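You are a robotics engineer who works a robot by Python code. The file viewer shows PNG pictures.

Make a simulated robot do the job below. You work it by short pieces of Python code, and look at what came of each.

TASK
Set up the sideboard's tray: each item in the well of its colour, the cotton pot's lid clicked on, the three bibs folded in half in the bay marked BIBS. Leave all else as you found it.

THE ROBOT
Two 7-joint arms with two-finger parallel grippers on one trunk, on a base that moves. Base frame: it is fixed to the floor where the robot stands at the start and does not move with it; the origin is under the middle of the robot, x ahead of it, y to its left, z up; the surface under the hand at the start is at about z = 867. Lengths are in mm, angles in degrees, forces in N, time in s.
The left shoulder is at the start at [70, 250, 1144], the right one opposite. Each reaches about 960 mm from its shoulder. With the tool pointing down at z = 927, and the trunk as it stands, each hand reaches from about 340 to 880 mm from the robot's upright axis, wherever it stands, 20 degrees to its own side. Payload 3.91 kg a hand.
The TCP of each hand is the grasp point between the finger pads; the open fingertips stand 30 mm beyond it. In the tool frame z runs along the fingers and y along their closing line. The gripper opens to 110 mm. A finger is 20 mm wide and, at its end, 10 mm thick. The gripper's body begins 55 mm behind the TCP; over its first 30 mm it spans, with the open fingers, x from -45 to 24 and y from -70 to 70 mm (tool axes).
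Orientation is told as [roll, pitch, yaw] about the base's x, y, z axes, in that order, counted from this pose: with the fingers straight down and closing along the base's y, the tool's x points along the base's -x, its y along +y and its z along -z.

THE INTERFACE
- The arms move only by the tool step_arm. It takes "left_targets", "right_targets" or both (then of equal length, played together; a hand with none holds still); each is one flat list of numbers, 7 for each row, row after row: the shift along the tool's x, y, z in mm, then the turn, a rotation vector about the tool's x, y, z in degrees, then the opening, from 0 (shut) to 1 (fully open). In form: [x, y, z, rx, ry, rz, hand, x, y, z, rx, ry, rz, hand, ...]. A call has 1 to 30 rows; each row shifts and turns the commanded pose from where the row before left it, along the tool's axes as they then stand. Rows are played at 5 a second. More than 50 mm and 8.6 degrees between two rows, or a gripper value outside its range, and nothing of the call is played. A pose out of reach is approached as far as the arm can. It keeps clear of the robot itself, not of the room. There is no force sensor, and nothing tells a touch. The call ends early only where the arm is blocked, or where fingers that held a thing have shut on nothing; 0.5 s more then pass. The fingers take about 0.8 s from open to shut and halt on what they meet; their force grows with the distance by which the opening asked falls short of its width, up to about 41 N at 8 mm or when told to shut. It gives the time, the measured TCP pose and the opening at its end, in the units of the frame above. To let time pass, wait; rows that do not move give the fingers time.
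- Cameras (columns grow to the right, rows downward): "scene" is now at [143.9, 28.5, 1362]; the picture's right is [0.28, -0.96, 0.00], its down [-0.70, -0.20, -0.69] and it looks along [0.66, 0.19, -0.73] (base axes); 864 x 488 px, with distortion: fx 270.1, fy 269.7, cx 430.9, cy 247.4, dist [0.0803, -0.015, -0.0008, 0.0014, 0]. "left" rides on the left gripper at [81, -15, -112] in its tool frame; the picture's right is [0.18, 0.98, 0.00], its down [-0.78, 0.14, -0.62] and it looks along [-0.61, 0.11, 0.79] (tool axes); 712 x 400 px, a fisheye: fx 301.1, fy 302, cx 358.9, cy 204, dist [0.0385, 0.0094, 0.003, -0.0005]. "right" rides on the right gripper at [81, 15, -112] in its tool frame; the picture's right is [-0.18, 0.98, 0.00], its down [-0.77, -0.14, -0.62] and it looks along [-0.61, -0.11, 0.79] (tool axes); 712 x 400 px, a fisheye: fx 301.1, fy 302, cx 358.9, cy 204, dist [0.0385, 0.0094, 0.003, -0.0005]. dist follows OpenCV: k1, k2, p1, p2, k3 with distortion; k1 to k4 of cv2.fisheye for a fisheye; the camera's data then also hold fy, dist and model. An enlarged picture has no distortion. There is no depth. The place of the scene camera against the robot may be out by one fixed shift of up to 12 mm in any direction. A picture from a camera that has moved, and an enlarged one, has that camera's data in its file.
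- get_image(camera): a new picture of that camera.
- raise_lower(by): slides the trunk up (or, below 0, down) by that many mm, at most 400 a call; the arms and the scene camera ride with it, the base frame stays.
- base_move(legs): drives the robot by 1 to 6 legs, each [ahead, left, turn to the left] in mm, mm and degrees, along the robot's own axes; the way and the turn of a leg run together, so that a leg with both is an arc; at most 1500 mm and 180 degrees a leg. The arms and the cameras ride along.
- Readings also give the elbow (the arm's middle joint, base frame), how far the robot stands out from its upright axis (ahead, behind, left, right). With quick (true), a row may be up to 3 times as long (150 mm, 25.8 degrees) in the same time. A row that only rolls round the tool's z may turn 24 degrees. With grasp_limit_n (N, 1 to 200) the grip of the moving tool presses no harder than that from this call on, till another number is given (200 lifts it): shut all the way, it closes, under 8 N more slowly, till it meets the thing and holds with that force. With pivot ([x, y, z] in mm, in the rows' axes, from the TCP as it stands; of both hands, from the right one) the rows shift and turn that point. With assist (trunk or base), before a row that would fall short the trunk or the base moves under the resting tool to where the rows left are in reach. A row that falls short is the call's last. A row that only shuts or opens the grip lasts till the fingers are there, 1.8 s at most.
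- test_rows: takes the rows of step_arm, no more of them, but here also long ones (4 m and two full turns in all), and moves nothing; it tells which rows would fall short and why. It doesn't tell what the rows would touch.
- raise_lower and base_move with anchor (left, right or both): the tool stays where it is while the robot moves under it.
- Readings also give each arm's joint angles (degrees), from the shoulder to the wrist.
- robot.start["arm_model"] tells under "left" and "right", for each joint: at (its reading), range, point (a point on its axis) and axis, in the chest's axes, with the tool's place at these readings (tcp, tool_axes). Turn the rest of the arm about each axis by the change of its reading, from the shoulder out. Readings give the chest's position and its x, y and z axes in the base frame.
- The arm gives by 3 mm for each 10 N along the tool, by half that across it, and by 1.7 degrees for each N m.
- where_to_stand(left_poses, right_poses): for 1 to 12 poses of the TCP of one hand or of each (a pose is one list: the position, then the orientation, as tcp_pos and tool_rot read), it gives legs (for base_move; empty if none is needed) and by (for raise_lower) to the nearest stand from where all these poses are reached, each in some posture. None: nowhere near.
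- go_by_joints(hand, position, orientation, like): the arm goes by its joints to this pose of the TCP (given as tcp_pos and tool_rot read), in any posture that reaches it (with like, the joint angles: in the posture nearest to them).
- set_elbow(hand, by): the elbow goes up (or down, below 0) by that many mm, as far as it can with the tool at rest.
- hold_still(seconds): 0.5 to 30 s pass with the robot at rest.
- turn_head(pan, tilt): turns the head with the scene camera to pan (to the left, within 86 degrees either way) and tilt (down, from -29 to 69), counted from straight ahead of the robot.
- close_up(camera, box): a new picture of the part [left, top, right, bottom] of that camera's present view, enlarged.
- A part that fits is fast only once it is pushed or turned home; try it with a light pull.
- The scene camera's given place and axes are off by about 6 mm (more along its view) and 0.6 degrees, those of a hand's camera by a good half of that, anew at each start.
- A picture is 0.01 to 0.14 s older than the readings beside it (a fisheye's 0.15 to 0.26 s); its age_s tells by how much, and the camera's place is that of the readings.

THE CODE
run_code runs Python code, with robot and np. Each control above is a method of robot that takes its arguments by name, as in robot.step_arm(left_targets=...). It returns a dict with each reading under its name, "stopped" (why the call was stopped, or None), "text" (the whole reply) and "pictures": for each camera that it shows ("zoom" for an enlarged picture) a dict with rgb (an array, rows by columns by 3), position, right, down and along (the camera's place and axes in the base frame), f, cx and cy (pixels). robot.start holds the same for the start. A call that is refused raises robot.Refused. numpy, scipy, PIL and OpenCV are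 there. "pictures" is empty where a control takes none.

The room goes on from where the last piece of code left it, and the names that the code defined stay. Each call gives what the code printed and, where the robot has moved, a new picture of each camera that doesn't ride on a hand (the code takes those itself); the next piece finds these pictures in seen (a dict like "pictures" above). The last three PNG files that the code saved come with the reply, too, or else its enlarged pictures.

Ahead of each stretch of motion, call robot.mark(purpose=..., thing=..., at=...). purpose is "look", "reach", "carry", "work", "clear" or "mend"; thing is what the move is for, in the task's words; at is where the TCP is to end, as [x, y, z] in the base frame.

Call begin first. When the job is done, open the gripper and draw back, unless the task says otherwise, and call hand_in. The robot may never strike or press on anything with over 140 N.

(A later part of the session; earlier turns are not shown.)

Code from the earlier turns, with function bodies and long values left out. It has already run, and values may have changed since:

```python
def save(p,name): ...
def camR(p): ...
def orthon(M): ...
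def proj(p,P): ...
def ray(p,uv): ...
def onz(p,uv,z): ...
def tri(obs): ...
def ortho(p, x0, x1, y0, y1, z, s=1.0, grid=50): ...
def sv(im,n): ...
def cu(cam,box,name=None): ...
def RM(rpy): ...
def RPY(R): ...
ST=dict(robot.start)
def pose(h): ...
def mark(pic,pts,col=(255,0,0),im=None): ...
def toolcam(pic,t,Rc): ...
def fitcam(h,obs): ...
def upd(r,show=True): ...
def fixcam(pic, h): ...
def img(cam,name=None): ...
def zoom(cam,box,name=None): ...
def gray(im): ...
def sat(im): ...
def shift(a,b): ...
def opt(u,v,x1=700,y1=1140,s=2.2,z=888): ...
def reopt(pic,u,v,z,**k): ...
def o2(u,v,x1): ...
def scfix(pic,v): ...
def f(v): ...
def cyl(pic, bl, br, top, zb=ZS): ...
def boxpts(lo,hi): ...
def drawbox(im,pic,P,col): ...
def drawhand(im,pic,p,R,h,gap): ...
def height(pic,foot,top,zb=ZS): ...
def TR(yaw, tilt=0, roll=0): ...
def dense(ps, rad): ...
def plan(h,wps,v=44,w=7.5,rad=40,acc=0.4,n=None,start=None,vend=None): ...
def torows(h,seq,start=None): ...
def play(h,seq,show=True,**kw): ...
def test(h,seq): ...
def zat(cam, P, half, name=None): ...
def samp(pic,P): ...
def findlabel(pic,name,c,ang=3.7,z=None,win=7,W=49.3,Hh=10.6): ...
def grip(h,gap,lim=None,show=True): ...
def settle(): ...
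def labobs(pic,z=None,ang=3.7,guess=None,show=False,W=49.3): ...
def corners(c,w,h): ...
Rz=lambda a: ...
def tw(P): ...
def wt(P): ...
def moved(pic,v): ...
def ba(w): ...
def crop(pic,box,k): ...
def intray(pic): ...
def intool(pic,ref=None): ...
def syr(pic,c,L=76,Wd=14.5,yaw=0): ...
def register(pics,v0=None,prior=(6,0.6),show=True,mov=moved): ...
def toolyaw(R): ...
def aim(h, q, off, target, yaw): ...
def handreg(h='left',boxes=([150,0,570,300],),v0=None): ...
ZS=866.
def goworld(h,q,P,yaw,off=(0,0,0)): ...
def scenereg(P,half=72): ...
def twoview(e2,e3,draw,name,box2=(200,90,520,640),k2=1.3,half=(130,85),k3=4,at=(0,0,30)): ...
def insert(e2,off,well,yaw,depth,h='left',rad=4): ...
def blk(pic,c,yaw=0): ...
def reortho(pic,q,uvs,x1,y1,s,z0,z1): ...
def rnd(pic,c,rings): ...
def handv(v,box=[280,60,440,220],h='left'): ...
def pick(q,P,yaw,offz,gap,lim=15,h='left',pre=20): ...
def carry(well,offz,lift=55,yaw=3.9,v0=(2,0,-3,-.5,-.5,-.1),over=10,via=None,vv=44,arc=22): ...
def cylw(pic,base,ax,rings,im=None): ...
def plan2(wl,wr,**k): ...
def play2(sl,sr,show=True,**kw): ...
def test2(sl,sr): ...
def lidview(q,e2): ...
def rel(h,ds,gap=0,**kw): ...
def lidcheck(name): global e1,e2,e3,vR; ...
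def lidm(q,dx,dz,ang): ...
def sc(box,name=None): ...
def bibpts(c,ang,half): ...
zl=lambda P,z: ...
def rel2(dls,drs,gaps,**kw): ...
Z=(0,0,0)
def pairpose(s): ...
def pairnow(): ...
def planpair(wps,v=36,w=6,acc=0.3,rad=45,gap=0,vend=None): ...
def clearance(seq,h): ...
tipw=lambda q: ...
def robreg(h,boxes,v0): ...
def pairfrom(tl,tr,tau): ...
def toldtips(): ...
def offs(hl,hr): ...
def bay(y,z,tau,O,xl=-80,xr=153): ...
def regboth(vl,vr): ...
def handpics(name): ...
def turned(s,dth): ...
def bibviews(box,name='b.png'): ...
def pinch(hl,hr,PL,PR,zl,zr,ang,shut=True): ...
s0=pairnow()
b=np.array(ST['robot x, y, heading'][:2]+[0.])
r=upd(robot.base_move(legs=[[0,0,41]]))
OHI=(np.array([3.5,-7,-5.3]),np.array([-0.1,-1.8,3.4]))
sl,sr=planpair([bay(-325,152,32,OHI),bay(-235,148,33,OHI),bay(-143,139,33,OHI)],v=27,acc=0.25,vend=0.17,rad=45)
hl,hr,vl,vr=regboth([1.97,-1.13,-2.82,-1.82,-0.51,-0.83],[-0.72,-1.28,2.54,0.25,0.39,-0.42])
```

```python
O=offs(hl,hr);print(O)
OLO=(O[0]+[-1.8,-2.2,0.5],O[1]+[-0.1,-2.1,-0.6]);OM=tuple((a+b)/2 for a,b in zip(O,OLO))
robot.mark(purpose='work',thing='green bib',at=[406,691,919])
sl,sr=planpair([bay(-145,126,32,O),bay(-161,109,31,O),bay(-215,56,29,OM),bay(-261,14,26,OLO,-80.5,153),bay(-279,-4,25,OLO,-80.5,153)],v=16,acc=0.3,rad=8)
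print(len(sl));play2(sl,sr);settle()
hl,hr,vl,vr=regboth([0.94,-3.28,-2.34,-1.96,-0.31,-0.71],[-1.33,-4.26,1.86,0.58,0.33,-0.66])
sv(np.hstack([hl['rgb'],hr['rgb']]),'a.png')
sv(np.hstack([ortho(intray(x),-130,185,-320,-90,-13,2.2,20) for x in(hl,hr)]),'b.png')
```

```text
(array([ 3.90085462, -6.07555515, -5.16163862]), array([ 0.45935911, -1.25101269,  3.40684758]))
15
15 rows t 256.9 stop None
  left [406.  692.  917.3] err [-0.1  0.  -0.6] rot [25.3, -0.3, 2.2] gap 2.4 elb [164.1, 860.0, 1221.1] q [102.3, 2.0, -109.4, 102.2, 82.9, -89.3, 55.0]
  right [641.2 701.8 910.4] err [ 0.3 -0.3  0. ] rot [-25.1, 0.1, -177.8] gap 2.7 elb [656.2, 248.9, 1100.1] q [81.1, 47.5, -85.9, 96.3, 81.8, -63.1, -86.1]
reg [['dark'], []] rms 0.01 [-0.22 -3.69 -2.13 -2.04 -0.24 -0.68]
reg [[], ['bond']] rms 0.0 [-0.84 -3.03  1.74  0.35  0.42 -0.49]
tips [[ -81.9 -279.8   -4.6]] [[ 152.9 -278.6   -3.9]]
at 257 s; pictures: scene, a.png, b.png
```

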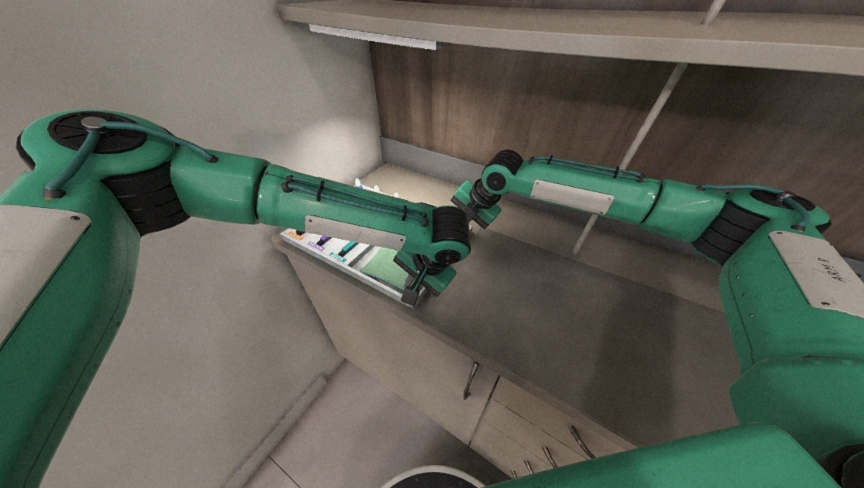

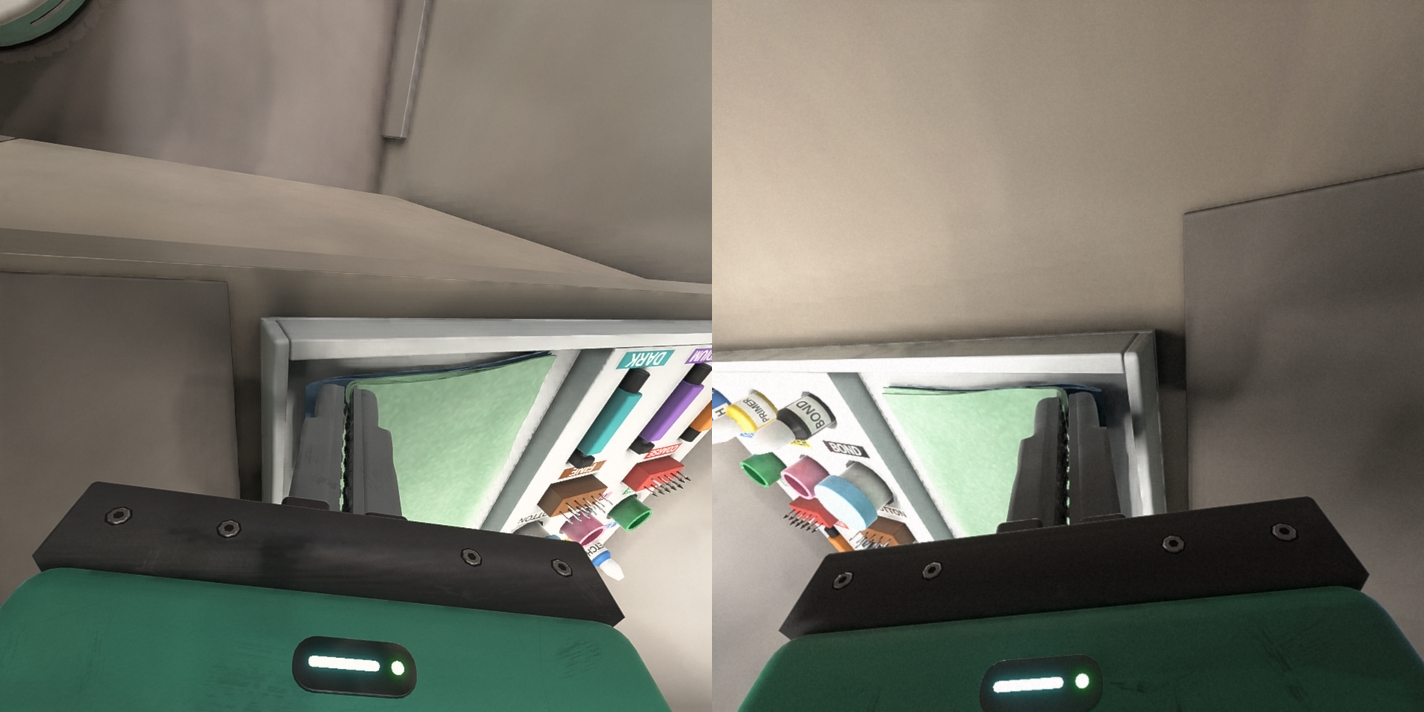

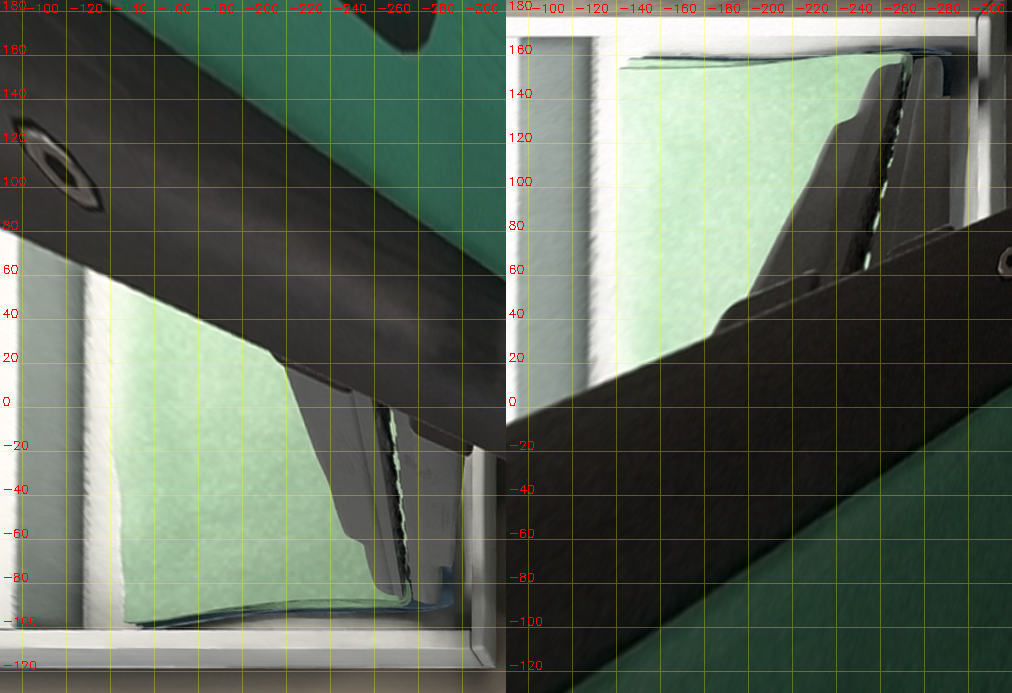

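```python
robot.mark(purpose='clear',thing='green bib',at=[380,665,960])
rel2([Z],[Z],[14])
s0=pairnow();ax=-(pose('left')[1][:,2]+pose('right')[1][:,2])/2
s1=s0.copy();s1[:3]+=42*ax
sl,sr=planpair([s1,[485,612,935,60,0,119,3]],rad=20,gap=14)
n=len(sl);gp=np.interp(np.arange(n),[3,n-2],[14,50]);sl=[(a,b,g_) for (a,b,_),g_ in zip(sl,gp)];sr=[(a,b,g_) for (a,b,_),g_ in zip(sr,gp)]
print(n,clearance(sr,'right'));test2(sl,sr)
robot.mark(purpose='reach',thing='purple bib',at=[582,27,900])
play2(sl,sr)
b=np.array(ST['robot x, y, heading'][:2]+[0.])
for h in('left','right'):
    p,R=pose(h);print(h,'radii',[round(float(np.hypot(*(p+R@np.array(o,float)-b)[:2]))) for o in((88,0,-122),(0,0,-190),(0,0,30),(0,57,-55),(0,-57,-55))],round(float(np.hypot(*(np.array(ST[h+'_elbow'])-b)[:2]))))
settle();BB=sc([310,170,510,315],'c.png');hl=handv(np.zeros(6),[150,0,570,300],'left');sv(hl['rgb'],'a.png')
```

```text
t 258.1 stopped: None
  left [406.5, 691.6, 917.6] [25.2, -0.2, 2.8] gap 14.3 elb [165.1, 859.0, 1220.0] q [102.2, 1.8, -109.4, 101.9, 83.2, -89.5, 55.2]
  right [641.1, 701.4, 910.4] [-25.1, 0.0, -177.8] gap 13.6 elb [656.0, 249.0, 1099.0] q [81.1, 47.6, -85.9, 96.3, 81.9, -63.1, -86.2]
11 (78, 1200)
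every row is in reach
11 rows t 260.6 stop None
  left [381.7 672.3 968. ] err [-0.2  0.8  0. ] rot [0.1, 0.0, -30.4] gap 50.3 elb [101.1, 912.9, 1203.0] q [99.1, 13.9, -97.1, 106.4, 96.8, -82.9, 14.1]
  right [587.9 553.2 962. ] err [-0.2  0.7  0. ] rot [0.2, 0.3, 150.3] gap 49.6 elb [656.0, 188.2, 1145.0] q [90.1, 56.6, -88.4, 113.9, 90.4, -91.8, -45.9]
left radii [457, 476, 477, 531, 422] 564
right radii [655, 595, 595, 553, 639] 650
at 261 s; pictures: scene, c.png, a.png
```

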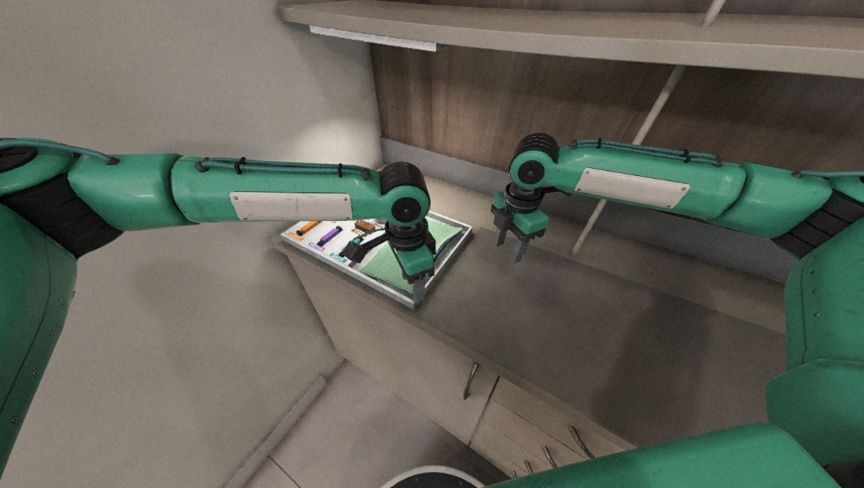

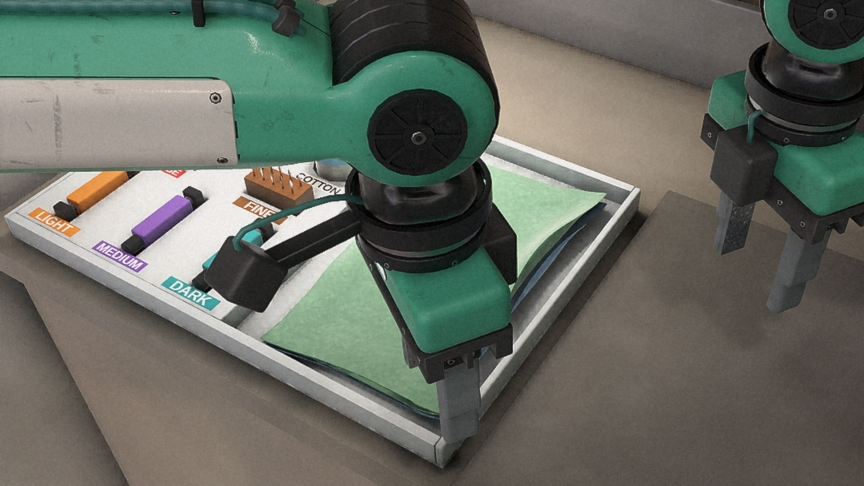

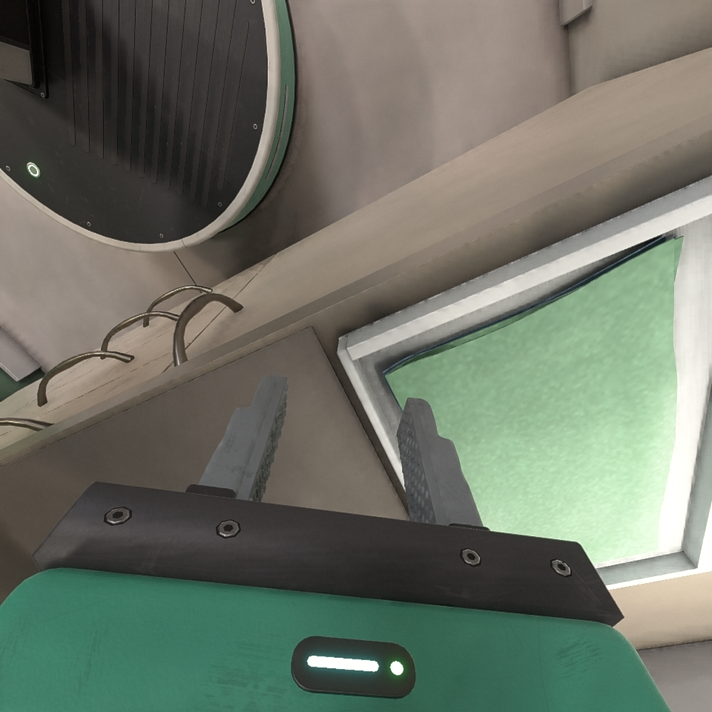

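```python
r=upd(robot.base_move(legs=[[-43,13,-65]]));print(r['robot x, y, heading'],r['stands out'])
PP=sc([380,190,700,400]);sv(ortho(PP,380,800,-330,120,ZS+3,2,20),'c.png')
print(pairnow().round(1))
sl,sr=planpair([[583,-92,928,2.5,0,119.5,3]],gap=50,v=42)
print(len(sl));test2(sl,sr)
```

```text
t 264.5 stopped: None
  left [427.2, 183.5, 968.1] [-0.1, -0.2, -93.4] gap 50.3 elb [515.0, 542.9, 1203.0] q [99.0, 14.1, -96.9, 106.5, 96.9, -82.7, 14.1]
  right [414.1, -54.8, 962.4] [0.2, 0.3, 87.3] gap 49.6 elb [120.1, -280.0, 1145.2] q [90.1, 56.6, -88.4, 114.0, 90.5, -91.8, -46.0]
[-14.7, 358.7, -16.0] [590.0, 290.0, 390.0, 650.0]
[ 4.206e+02  6.420e+01  9.353e+02 -3.200e+00 -1.000e-01  1.194e+02
  2.800e+00]
8
every row is in reach
at 265 s; pictures: scene, c.png
```

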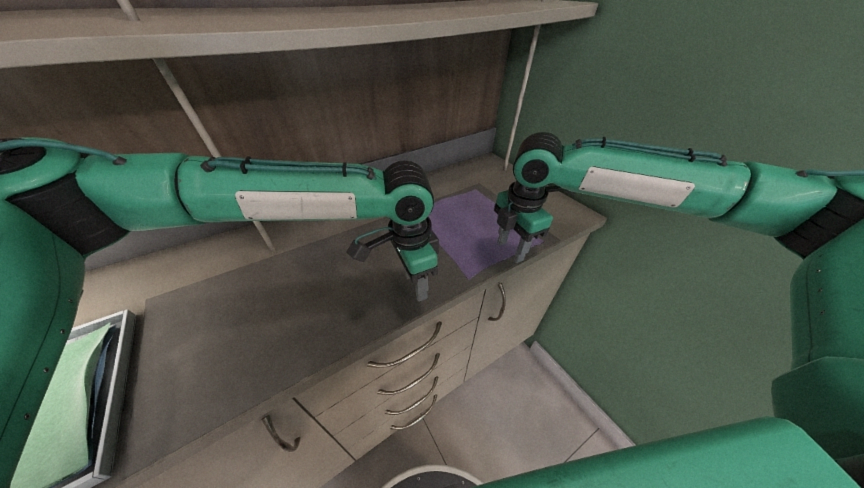

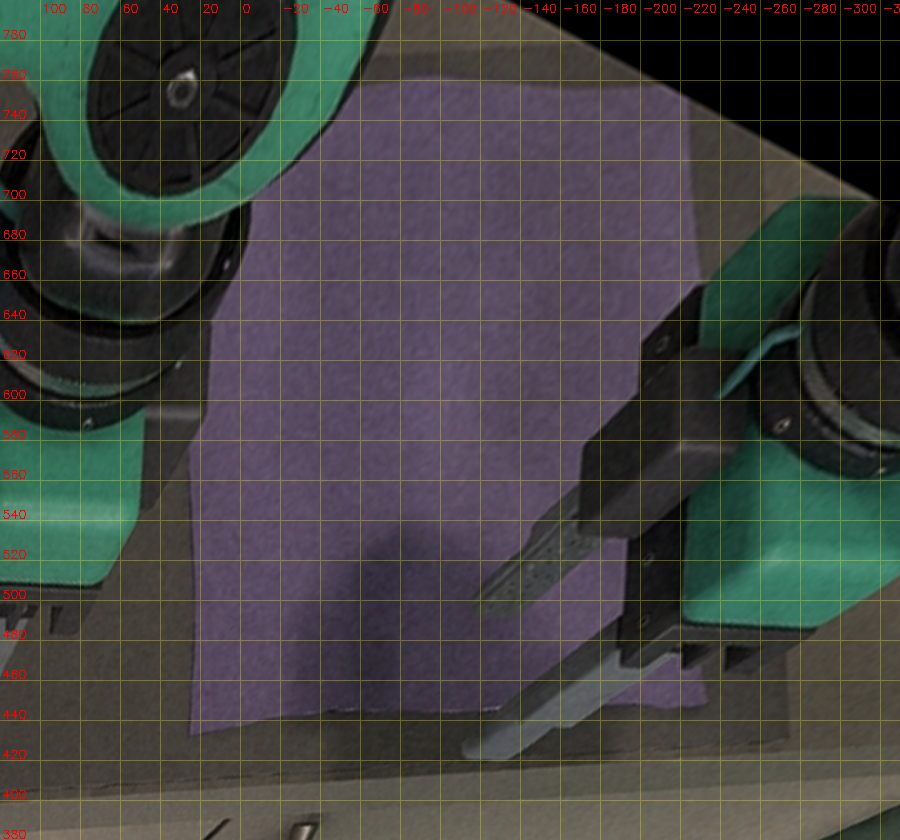

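```python
print(np.round(pairnow(),1))
print(len(sl),len(sr))
```

```text
[ 4.206e+02  6.420e+01  9.353e+02 -3.200e+00 -1.000e-01  1.194e+02
  2.800e+00]
8 8
at 265 s; pictures: none, as the robot has not moved
```

```python
robot.mark(purpose='reach',thing='purple bib',at=[583,-92,958])
play2(sl,sr);settle()
hl,hr=bibviews((390,790,-280,90))
```

```text
8 rows t 266.6 stop None
  left [577.7  27.3 961. ] err [-0.1 -0.1  0. ] rot [-0.3, 0.1, -87.5] gap 50.3 elb [471.9, 387.3, 1170.0] q [94.2, -9.3, -96.1, 52.1, 97.5, -87.2, -10.3]
  right [ 588.7 -211.3  955.1] err [0.5 0.1 0.1] rot [0.1, -0.2, 92.4] gap 49.6 elb [215.1, -230.1, 1140.0] q [89.3, 41.2, -87.5, 63.8, 88.6, -91.5, -86.0]
[578.4  26.6 957.1] [ 590.4 -213.   956.7]
at 267 s; pictures: scene, b.png
```

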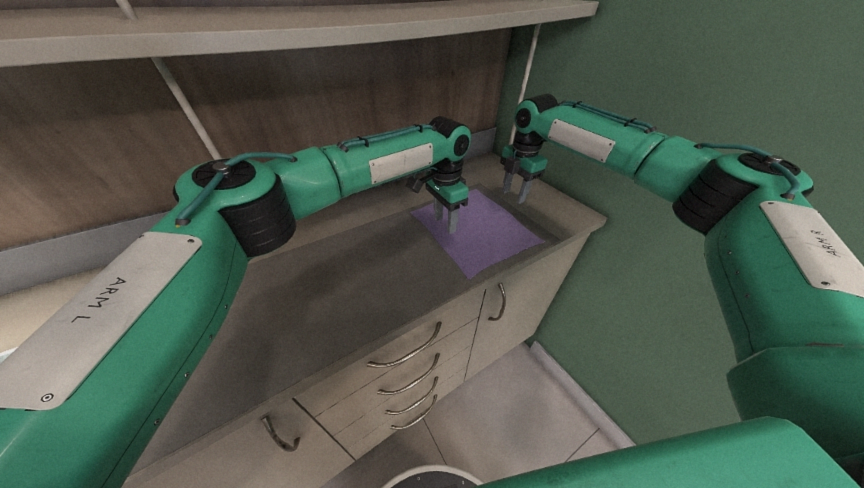

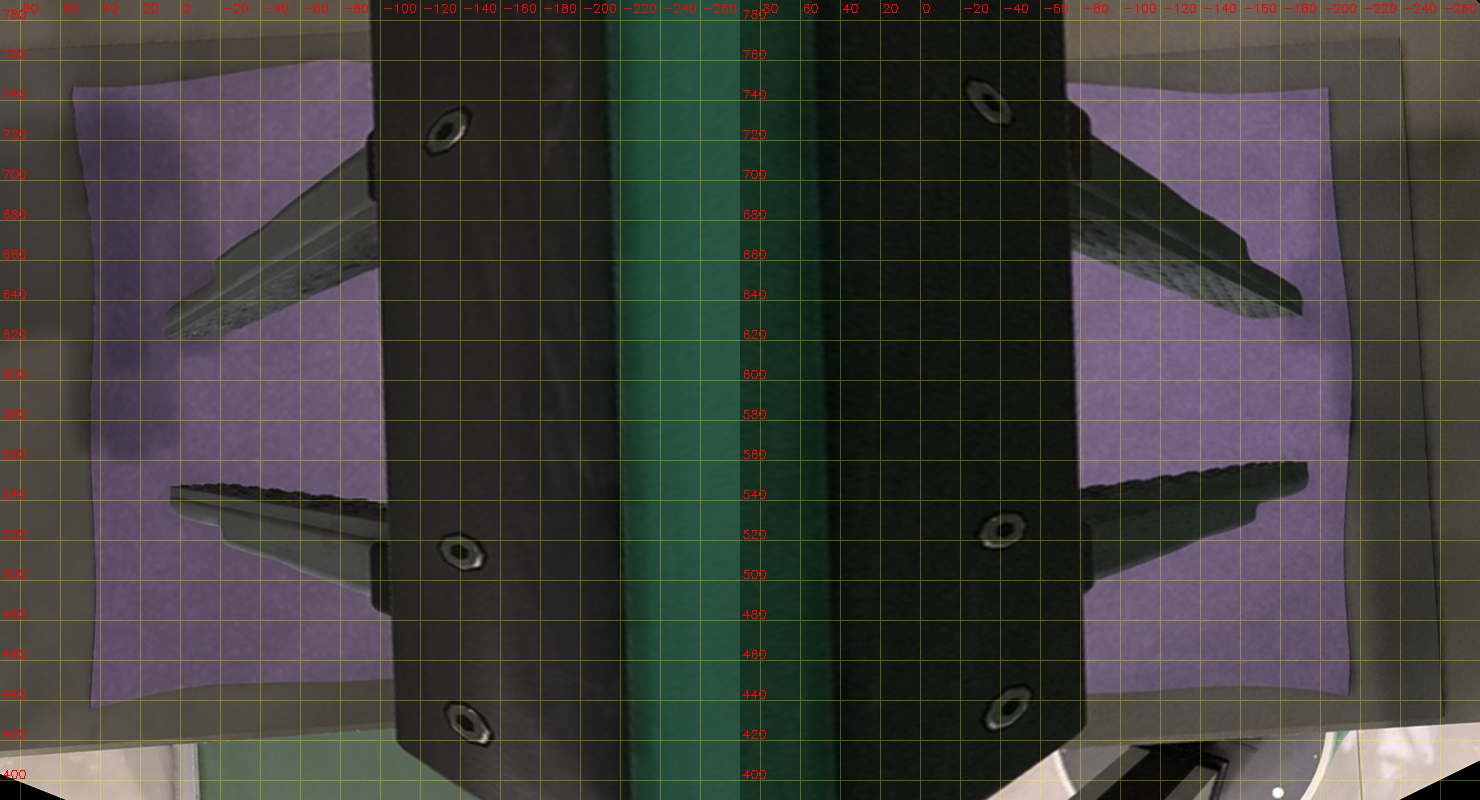

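```python
robot.mark(purpose='reach',thing='purple bib',at=[591,34,903])
tl,tr=pinch(hl,hr,(591.5,33.8),(594.3,-204),903.3,895.5,1.5)
settle()
print(pose('left')[0][2]-tl[2],pose('right')[0][2]-tr[2])
a,b=handpics('a.png')
```

```text
5 rows t 268.6 stop None
  left [591.2  34.6 906.8] err [ 0.1 -0.1  3.5] rot [0.4, -0.1, -88.5] gap 47.6 elb [474.0, 388.2, 1144.1] q [90.9, -9.1, -100.0, 50.8, 96.6, -82.4, -13.0]
  right [ 592.4 -202.8  897.5] err [-0.4 -0.6  2. ] rot [-0.1, 0.0, 91.6] gap 46.2 elb [219.9, -224.9, 1117.1] q [85.6, 40.2, -89.8, 63.2, 88.0, -85.9, -84.5]
3.5 2.0
at 269 s; pictures: scene, a.png
```

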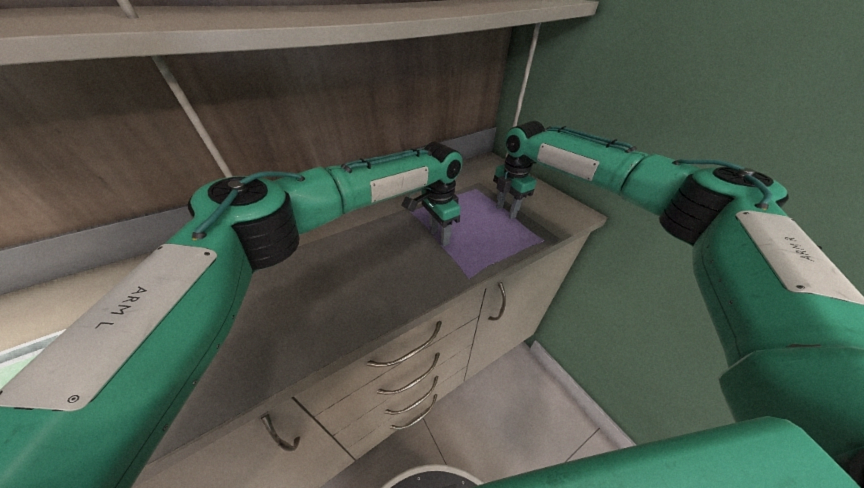

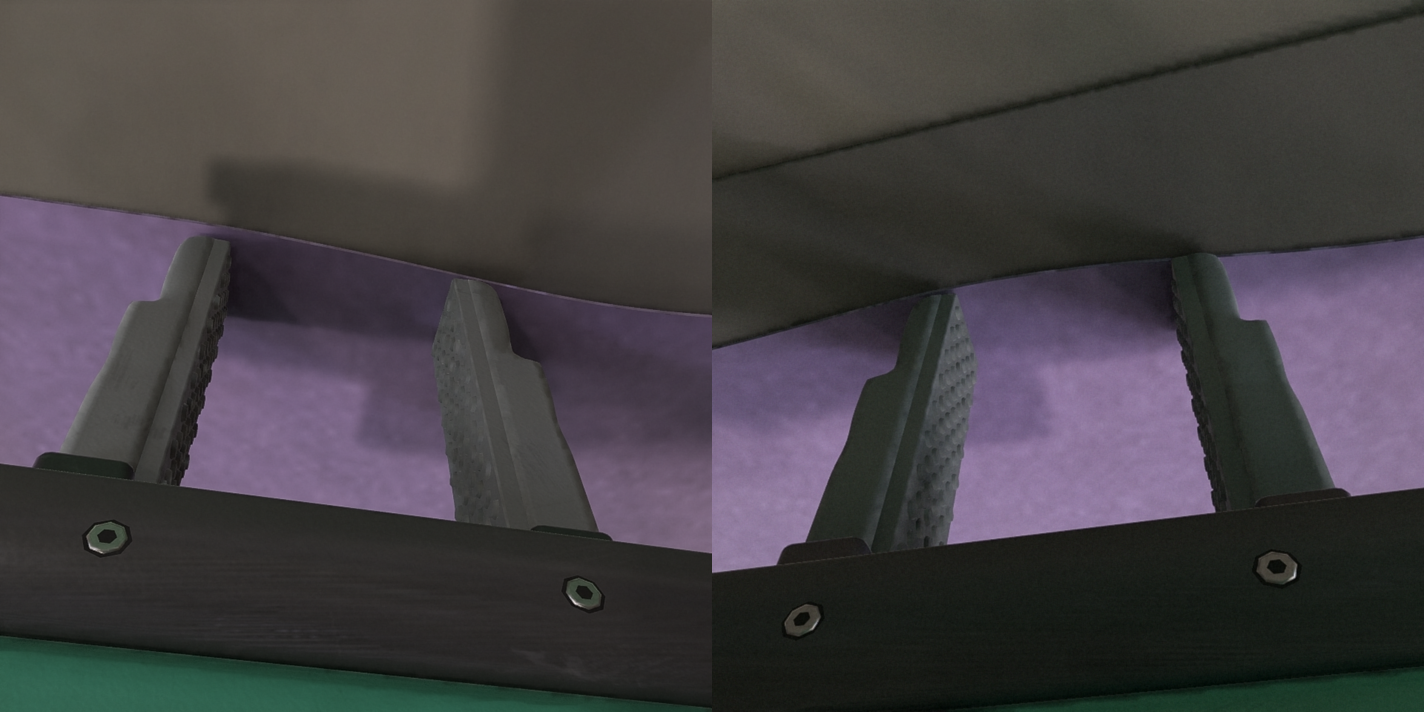

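```python
r=rel2([Z],[Z],[0]);settle()
a,b=handpics('a.png')
print(pairnow().round(1))
```

```text
t 274.3 stopped: None
  left [591.4, 34.6, 906.6] [0.4, 0.1, -88.5] gap 2.7 elb [473.0, 387.1, 1142.9] q [90.8, -9.3, -99.9, 50.4, 96.5, -82.7, -13.1]
  right [593.0, -202.0, 897.8] [-0.2, -0.1, 91.5] gap 3.1 elb [220.0, -226.0, 1116.1] q [85.5, 40.2, -89.6, 63.3, 88.0, -85.8, -84.4]
[ 5.924e+02 -8.360e+01  8.722e+02  4.000e-01  3.000e-01  1.183e+02
  4.400e+00]
at 275 s; pictures: scene, a.png
```

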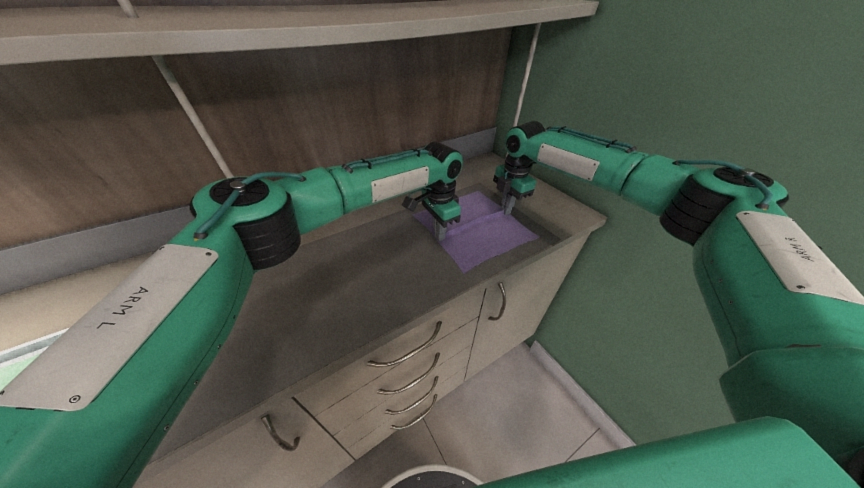

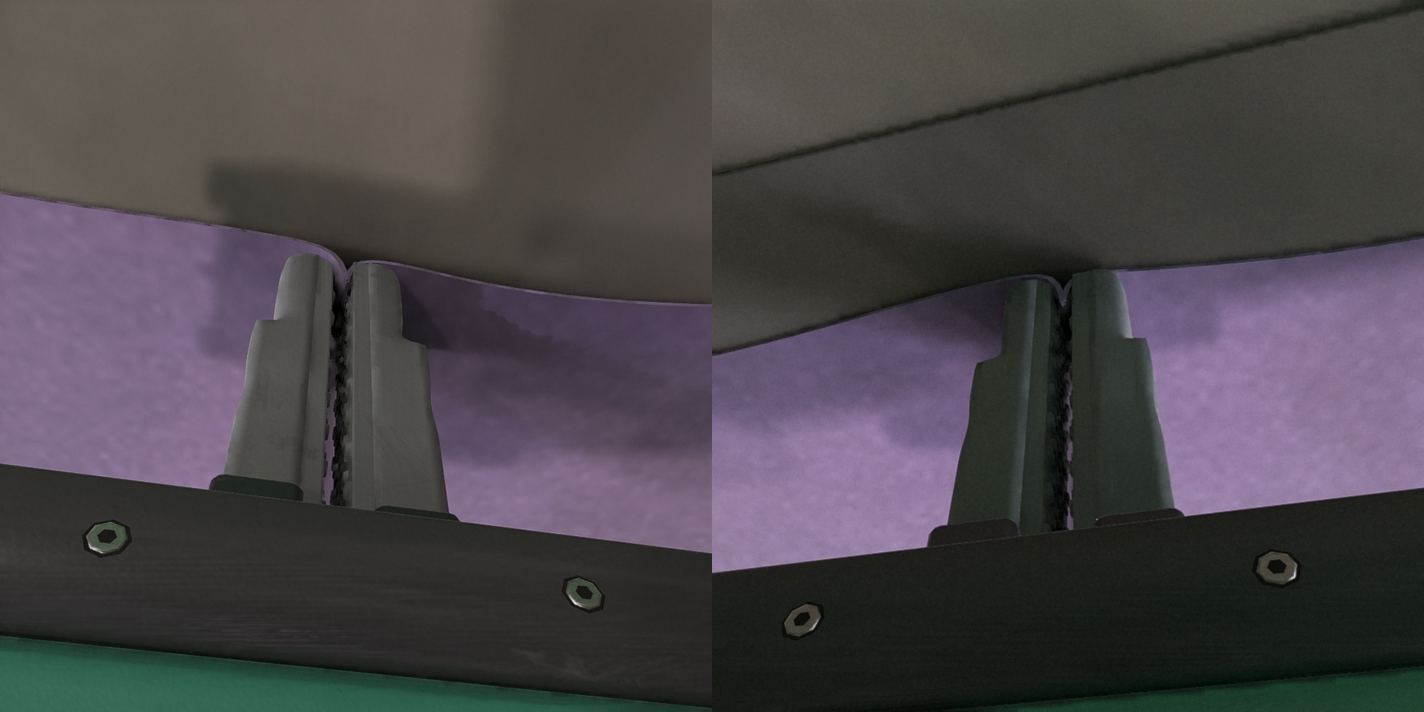

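```python
s0=pairnow()
sl,sr=planpair([[s0[0]-8,s0[1]+4,1012,s0[3],17,s0[5]-0.3,s0[6]],[425,40,1043,-10,28,118.7,3.8]],rad=45,v=32)
print(len(sl),clearance(sl,'left'),clearance(sr,'right'));test2(sl,sr)
b=np.array(ST['robot x, y, heading'][:2])
for h,s in(('left',sl),('right',sr)):
    p,R,_=s[-1];cam=p+R@np.array([88,15 if h=='right' else -15,-122.]);print(h,p.round(),np.linalg.norm(p[:2]-b).round(),np.linalg.norm(cam[:2]-b).round())
```

```text
14 (321, 1171) (576, 1145)
every row is in reach
left [ 432.  159. 1073.] 489.0 405.0
right [ 391.  -74. 1066.] 593.0 600.0
at 275 s; pictures: scene
```

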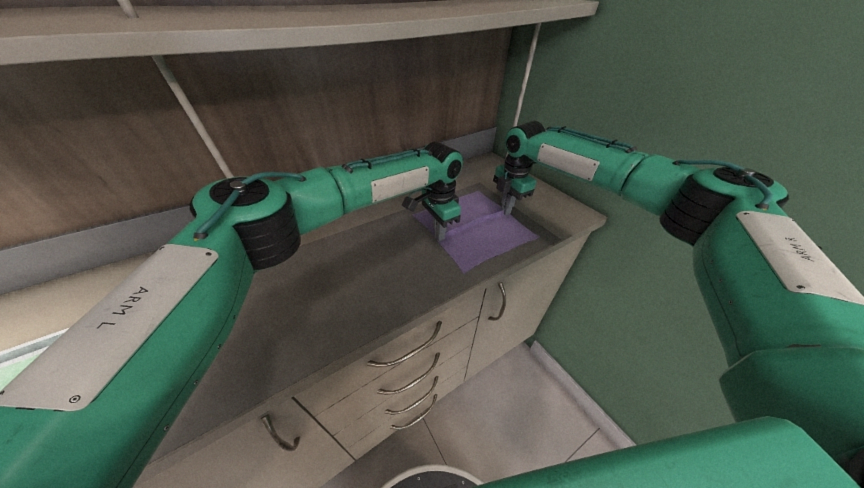

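```python
robot.mark(purpose='work',thing='purple bib: fold in half by lifting its middle',at=[432,159,1073])
play2(sl,sr);settle()
a,b=handpics('a.png')
print(ST['robot x, y, heading'],{k:v for k,v in ST.items() if 'stand' in k or 'chest' in k})
```

```text
14 rows t 278.1 stop None
  left [ 432.6  160.1 1070.7] err [ 0.9  0.8 -2.6] rot [27.8, -0.3, -100.1] gap 2.7 elb [481.0, 515.9, 1309.2] q [114.8, 8.9, -97.4, 112.0, 84.7, -86.2, 19.1]
  right [ 390.   -74.  1063.1] err [-0.5  0.5 -2.6] rot [-28.0, 0.4, 79.9] gap 2.7 elb [31.1, -301.2, 1162.0] q [95.2, 69.5, -79.6, 130.1, 78.0, -84.5, -35.3]
[-14.7, 358.7, -16.0] {'stands out': [540.0, 290.0, 360.0, 690.0], 'chest position': [-12.8, 352.7, 1143.7], 'chest axes': [[0.9608, -0.2771, -0.0034], [0.2771, 0.9608, 0.0015], [0.0029, -0.0024, 1.0]]}
at 279 s; pictures: scene, a.png
```

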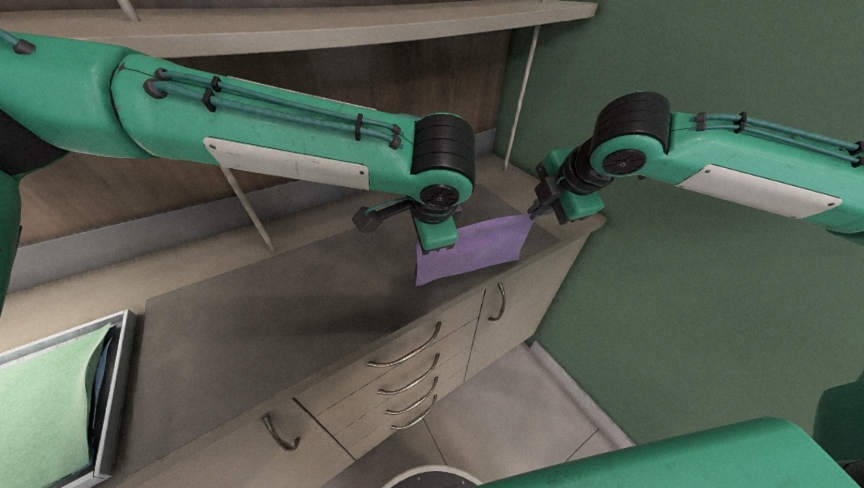

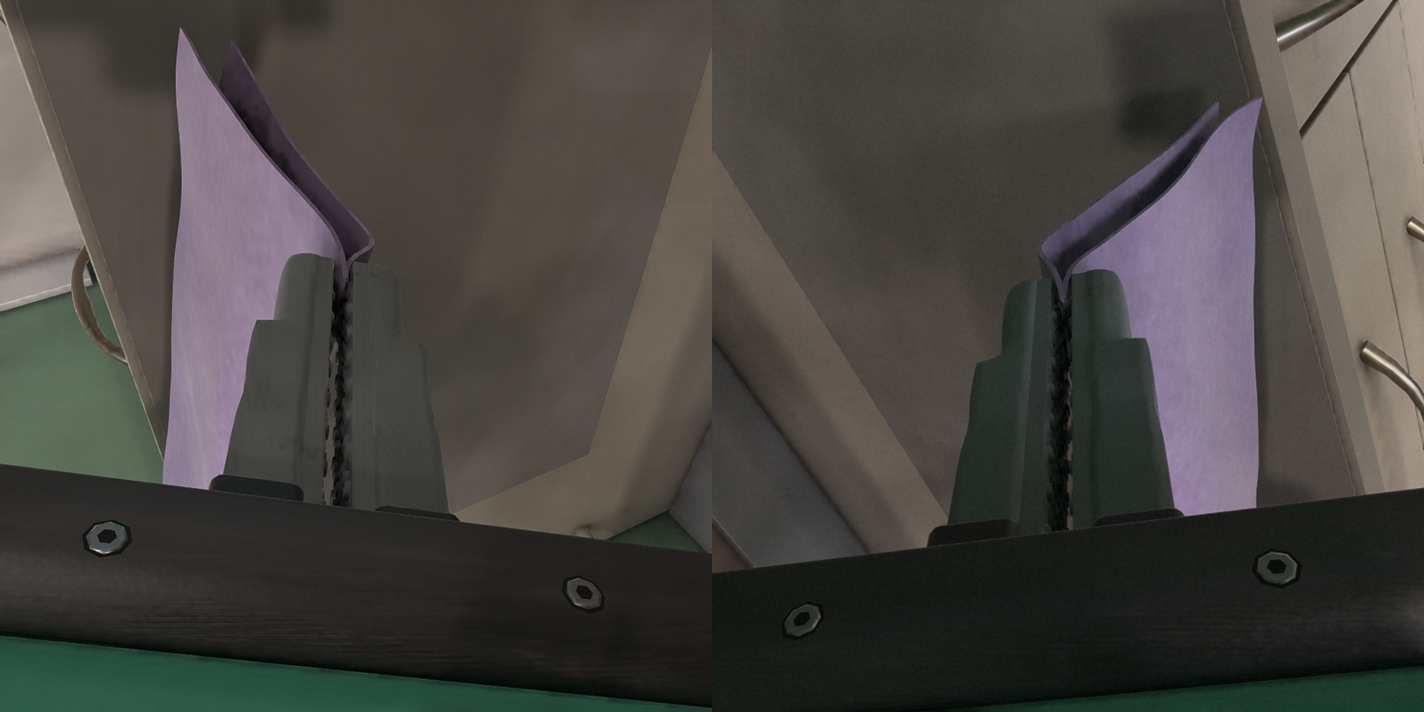

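```python
robot.mark(purpose='carry',thing='purple bib',at=[420,663,1071])
r=upd(robot.base_move(legs=[[42,-15,62]]));settle()
print(ST['robot x, y, heading'],pairnow().round(1),ST['left_finger_gap'],ST['right_finger_gap'])
OHI=(np.array([3.5,-7,-5.3]),np.array([-0.1,-1.8,3.4]))
sl,sr=planpair([bay(-325,155,32,OHI),bay(-235,151,33,OHI),bay(-143,142,33,OHI)],v=27,acc=0.25,vend=0.17,rad=45)
print(len(sl),clearance(sr,'right'),clearance(sl,'left'));test2(sl,sr)
tl,tr=toldtips();print(wt(tl).round(),wt(tr).round())
a,b=handpics('a.png')
```

```text
t 282.0 stopped: None
  left [418.7, 642.4, 1070.6] [27.8, -0.3, -40.2] gap 2.7 elb [135.0, 862.0, 1309.0] q [114.8, 8.8, -97.4, 112.0, 84.8, -86.2, 19.0]
  right [600.6, 488.8, 1063.1] [-28.0, 0.4, 140.0] gap 2.7 elb [618.2, 64.0, 1162.0] q [95.2, 69.5, -79.6, 130.1, 78.1, -84.5, -35.4]
[26.0, 352.2, 44.1] [ 519.2  575.8 1040.3   49.8   27.9  119.1    3.7] 2.7 2.7
18 (36, 1279) (299, 0)
every row is in reach
[[ -63. -324.  154.]] [[ 109. -489.  147.]]
at 283 s; pictures: scene, a.png
```

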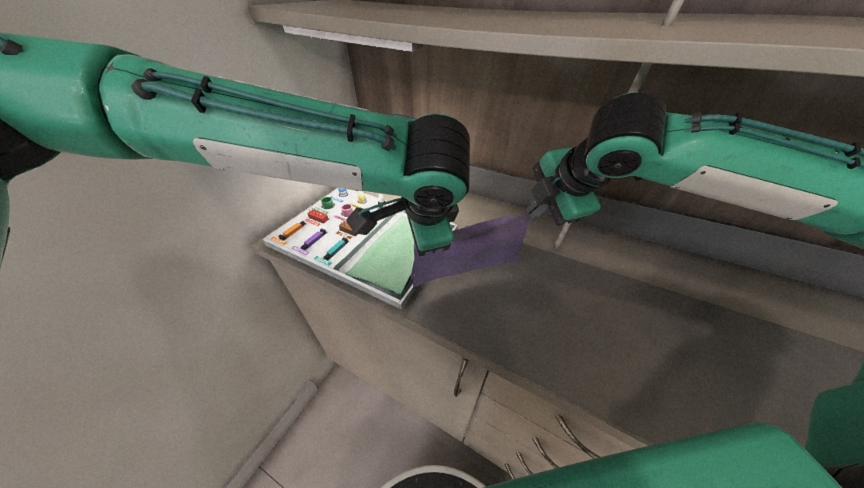

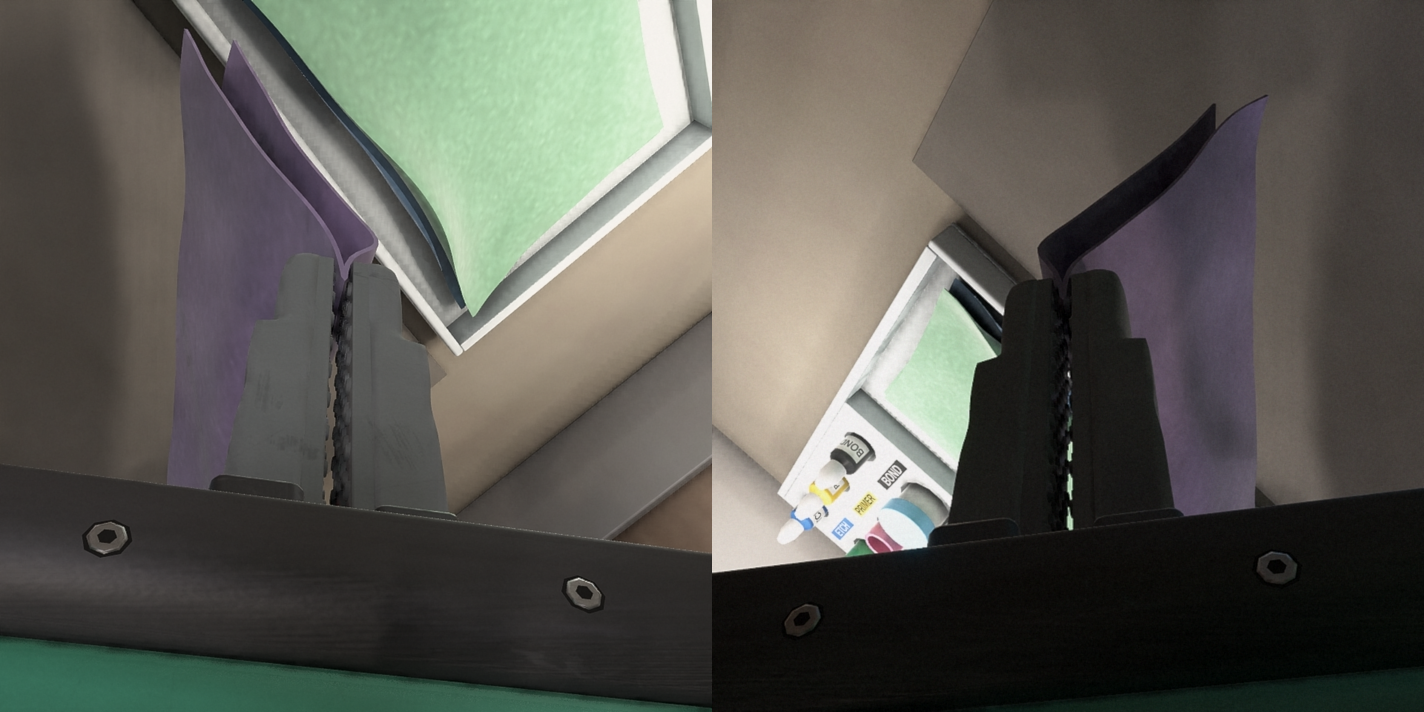

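```python
robot.mark(purpose='carry',thing='purple bib',at=list(map(float,sl[-1][0].round())))
play2(sl,sr);upd(robot.hold_still(seconds=1.0),False)
hl,hr,vl,vr=regboth([1.97,-1.13,-2.82,-1.82,-0.51,-0.83],[-0.72,-1.28,2.54,0.25,0.39,-0.42])
print(np.round(vl,2),np.round(vr,2),offs(hl,hr))
sv(np.hstack([hl['rgb'],hr['rgb']]),'a.png')
s_=sc([310,170,510,315],'c.png')
```

```text
18 rows t 286.8 stop None
  left [ 395.9  822.9 1061.8] err [-0.7  0.1 -0.7] rot [32.8, 0.1, 2.5] gap 2.7 elb [82.9, 898.1, 1304.0] q [115.8, 17.8, -108.3, 101.5, 86.2, -96.3, 37.4]
  right [ 632.5  832.5 1053.1] err [-0.2 -0.1 -0.7] rot [-32.8, -0.1, -177.6] gap 2.7 elb [624.0, 361.0, 1151.9] q [91.3, 26.0, -80.4, 73.9, 88.6, -67.1, -90.8]
reg [['light', 'medium', 'dark'], ['pumice', 'coarse', 'light', 'medium']] rms 0.11 [ 2.35 -1.26 -2.96 -1.75 -0.42 -0.84]
reg [['etch'], ['etch', 'primer']] rms 0.17 [-0.62 -1.38 -0.82  0.53  0.67 -0.49]
tips [[ -80.  -142.5  141.1]] [[ 152.4 -141.9  139.4]]
[ 2.35 -1.26 -2.96 -1.75 -0.42 -0.84] [-0.62 -1.38 -0.82  0.53  0.67 -0.49] (array([ 4.19327825, -6.22923358, -5.75047089]), array([-0.32753284, -0.87149016,  0.79652793]))
at 288 s; pictures: scene, a.png, c.png
```

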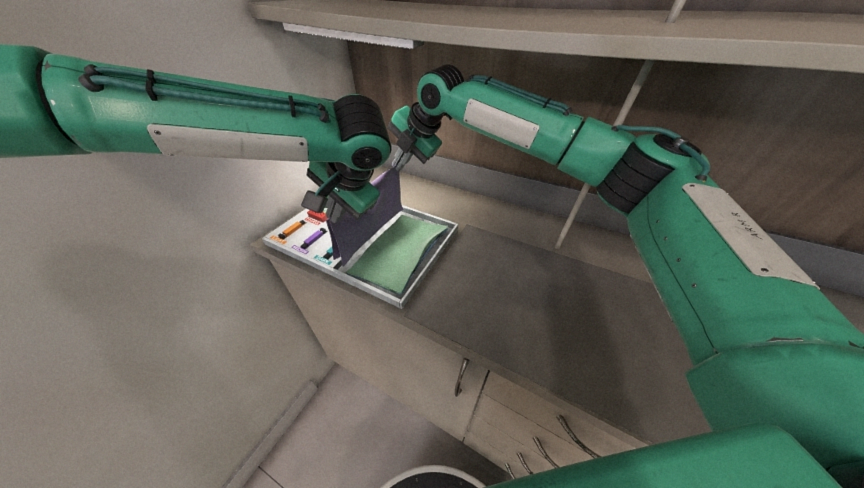

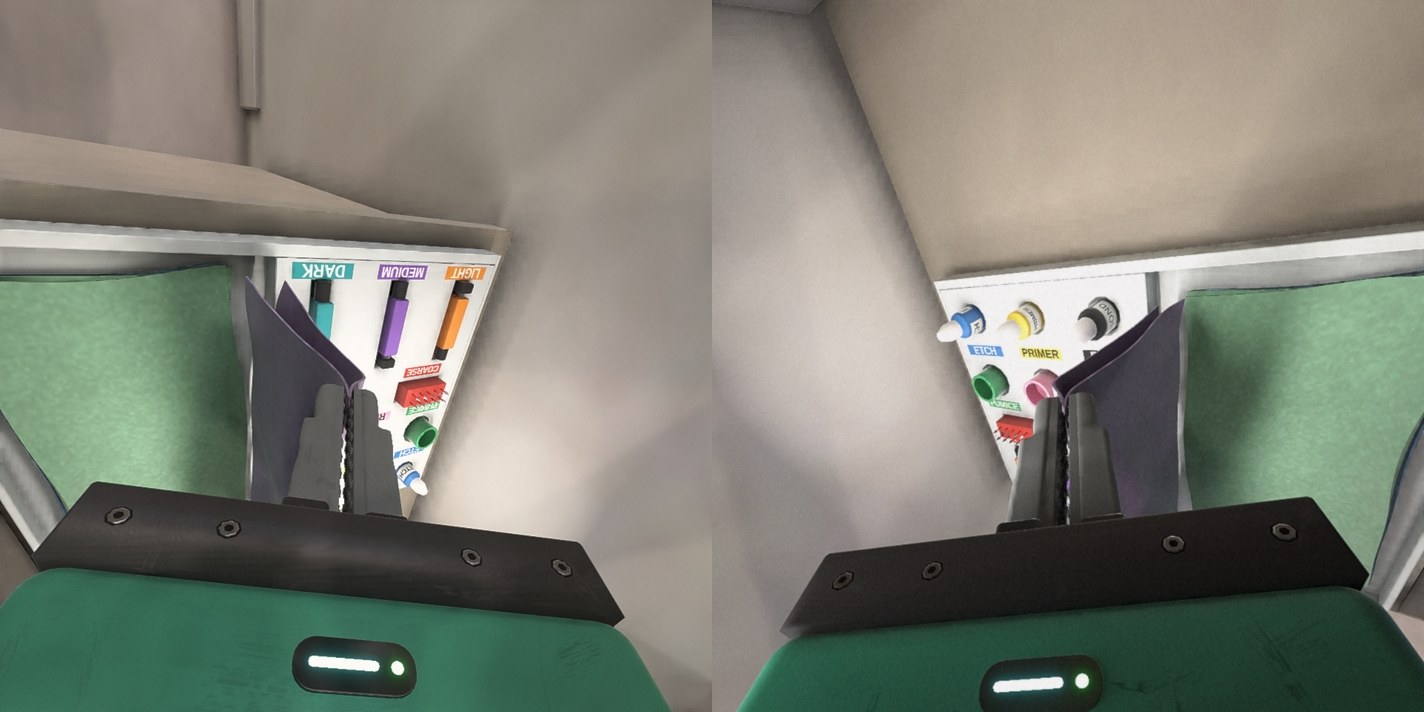

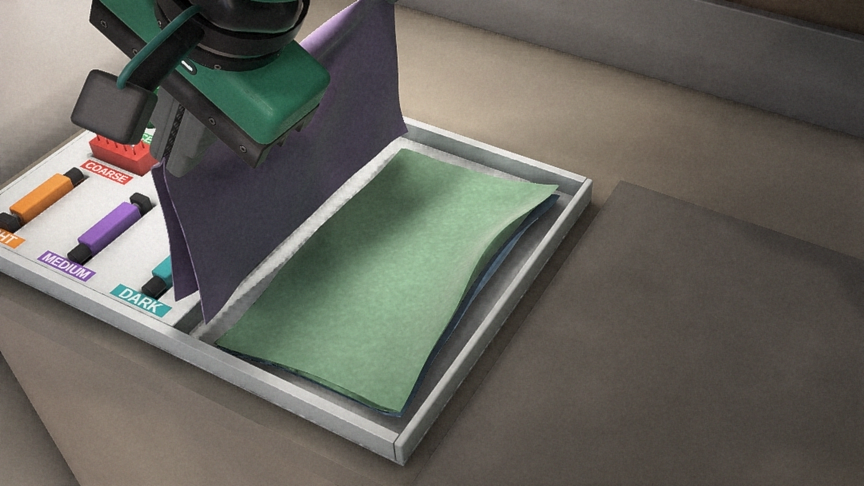

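```python
def ray_(p,u,v):
    d=np.array(p['along'])+(u-p['cx'])/p['f']*np.array(p['right'])+(v-p['cy'])/p['f']*np.array(p['down']);return np.array(p['position'],float),d/np.linalg.norm(d)
def tri_(*obs):
    A=np.zeros((3,3));b=np.zeros(3);rs=[ray_(*o) for o in obs]
    for o,d in rs: M=np.eye(3)-np.outer(d,d);A+=M;b+=M@o
    P=np.linalg.solve(A,b);return wt(P).round(1),[round(np.linalg.norm(np.cross(P-o,d)),1) for o,d in rs]
print(hl['rgb'].shape,s_['rgb'].shape)
print('near outer',tri_((hl,247,276),(s_,205,323)))
print('near inner',tri_((hl,287,281),(s_,177,301)))
print('far outer',tri_((hr,473,299),(s_,407,131)))
def onz(p,u,v,z):
    o,d=ray_(p,u,v);return wt(o+d*(890+z-o[2])/d[2]).round(1)
for z in(-8,0):print(z,onz(hl,247,276,z),onz(hl,287,281,z),onz(hr,473,299,z),onz(hr,448,307,z))
print('green',onz(hl,229,264,-14),onz(hr,474,290,-14),tri_((hl,229,264),(s_,215,343)),tri_((hr,474,290),(s_,400,149)))
print('wall',onz(hl,276,257,0),onz(hr,434,273,0))
```

```text
(712, 712, 3) (486, 864, 3)
near outer (array([[ -95.4, -139.9,    2.8]]), [np.float64(0.3), np.float64(0.3)])
near inner (array([[ -95. , -116.5,   12.9]]), [np.float64(0.7), np.float64(0.7)])
far outer (array([[ 157.7, -147.8,    6. ]]), [np.float64(0.2), np.float64(0.2)])
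-8 [[ -92.6 -136.2   -8. ]] [[ -89.5 -106.9   -8. ]] [[ 153.3 -142.9   -8. ]] [[ 148.4 -124.9   -8. ]]
0 [[ -94.9 -138.8    0. ]] [[ -91.8 -110.4    0. ]] [[ 155.9 -145.8    0. ]] [[ 151.1 -128.3    0. ]]
green [[ -98.3 -146.2  -14. ]] [[ 157.3 -141.6  -14. ]] (array([[ -98.4, -147.1,  -11.8]]), [np.float64(0.6), np.float64(0.6)]) (array([[ 156.5, -140.2,  -16. ]]), [np.float64(0.7), np.float64(0.7)])
wall [[-106.8 -118.9    0. ]] [[ 173.7 -119.8    0. ]]
at 288 s; pictures: none, as the robot has not moved
```

```python
O=offs(hl,hr);O=(O[0],O[1]+[0,-0.4,1.3])
OLO=(O[0]+[-1.8,-2.2,0.5],O[1]+[-0.1,-2.1,-0.6]);OM=tuple((a_+b_)/2 for a_,b_ in zip(O,OLO))
def bay2(yl,yr,z,tau,O,xl=-79.5,xr=153.5): return pairfrom(tw([xl,yl,z])[0]-O[0],tw([xr,yr,z])[0]-O[1],tau)
sl,sr=planpair([bay2(-148,-141,128,32,O),bay2(-163,-157,111,31,O),bay2(-216,-212,59,29,OM),bay2(-261,-259,18,26,OLO,-80,153.5),bay2(-279,-277.5,0.5,25,OLO,-80,153.5)],v=16,acc=0.3,rad=8)
print(len(sl),clearance(sr,'right'));test2(sl,sr)
robot.mark(purpose='carry',thing='purple bib: lay it folded in the BIBS bay',at=list(map(float,sl[-1][0].round())))
play2(sl,sr);settle()
a,b=handpics('a.png')
s_=sc([310,170,510,315],'c.png')
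```

```text
15 (152, 1258)
every row is in reach
15 rows t 291.4 stop None
  left [406.8 691.9 922.8] err [ 0.4 -0.3 -0.1] rot [25.2, -0.3, 2.5] gap 2.7 elb [170.9, 865.9, 1226.0] q [102.8, 5.5, -109.9, 104.1, 83.3, -89.7, 56.4]
  right [642.5 703.2 915.6] err [ 0.4 -0.5 -0.6] rot [-25.4, 0.1, -176.9] gap 2.7 elb [646.1, 249.0, 1098.1] q [81.1, 42.2, -85.1, 92.2, 82.7, -63.7, -89.3]
at 292 s; pictures: scene, a.png, c.png
```

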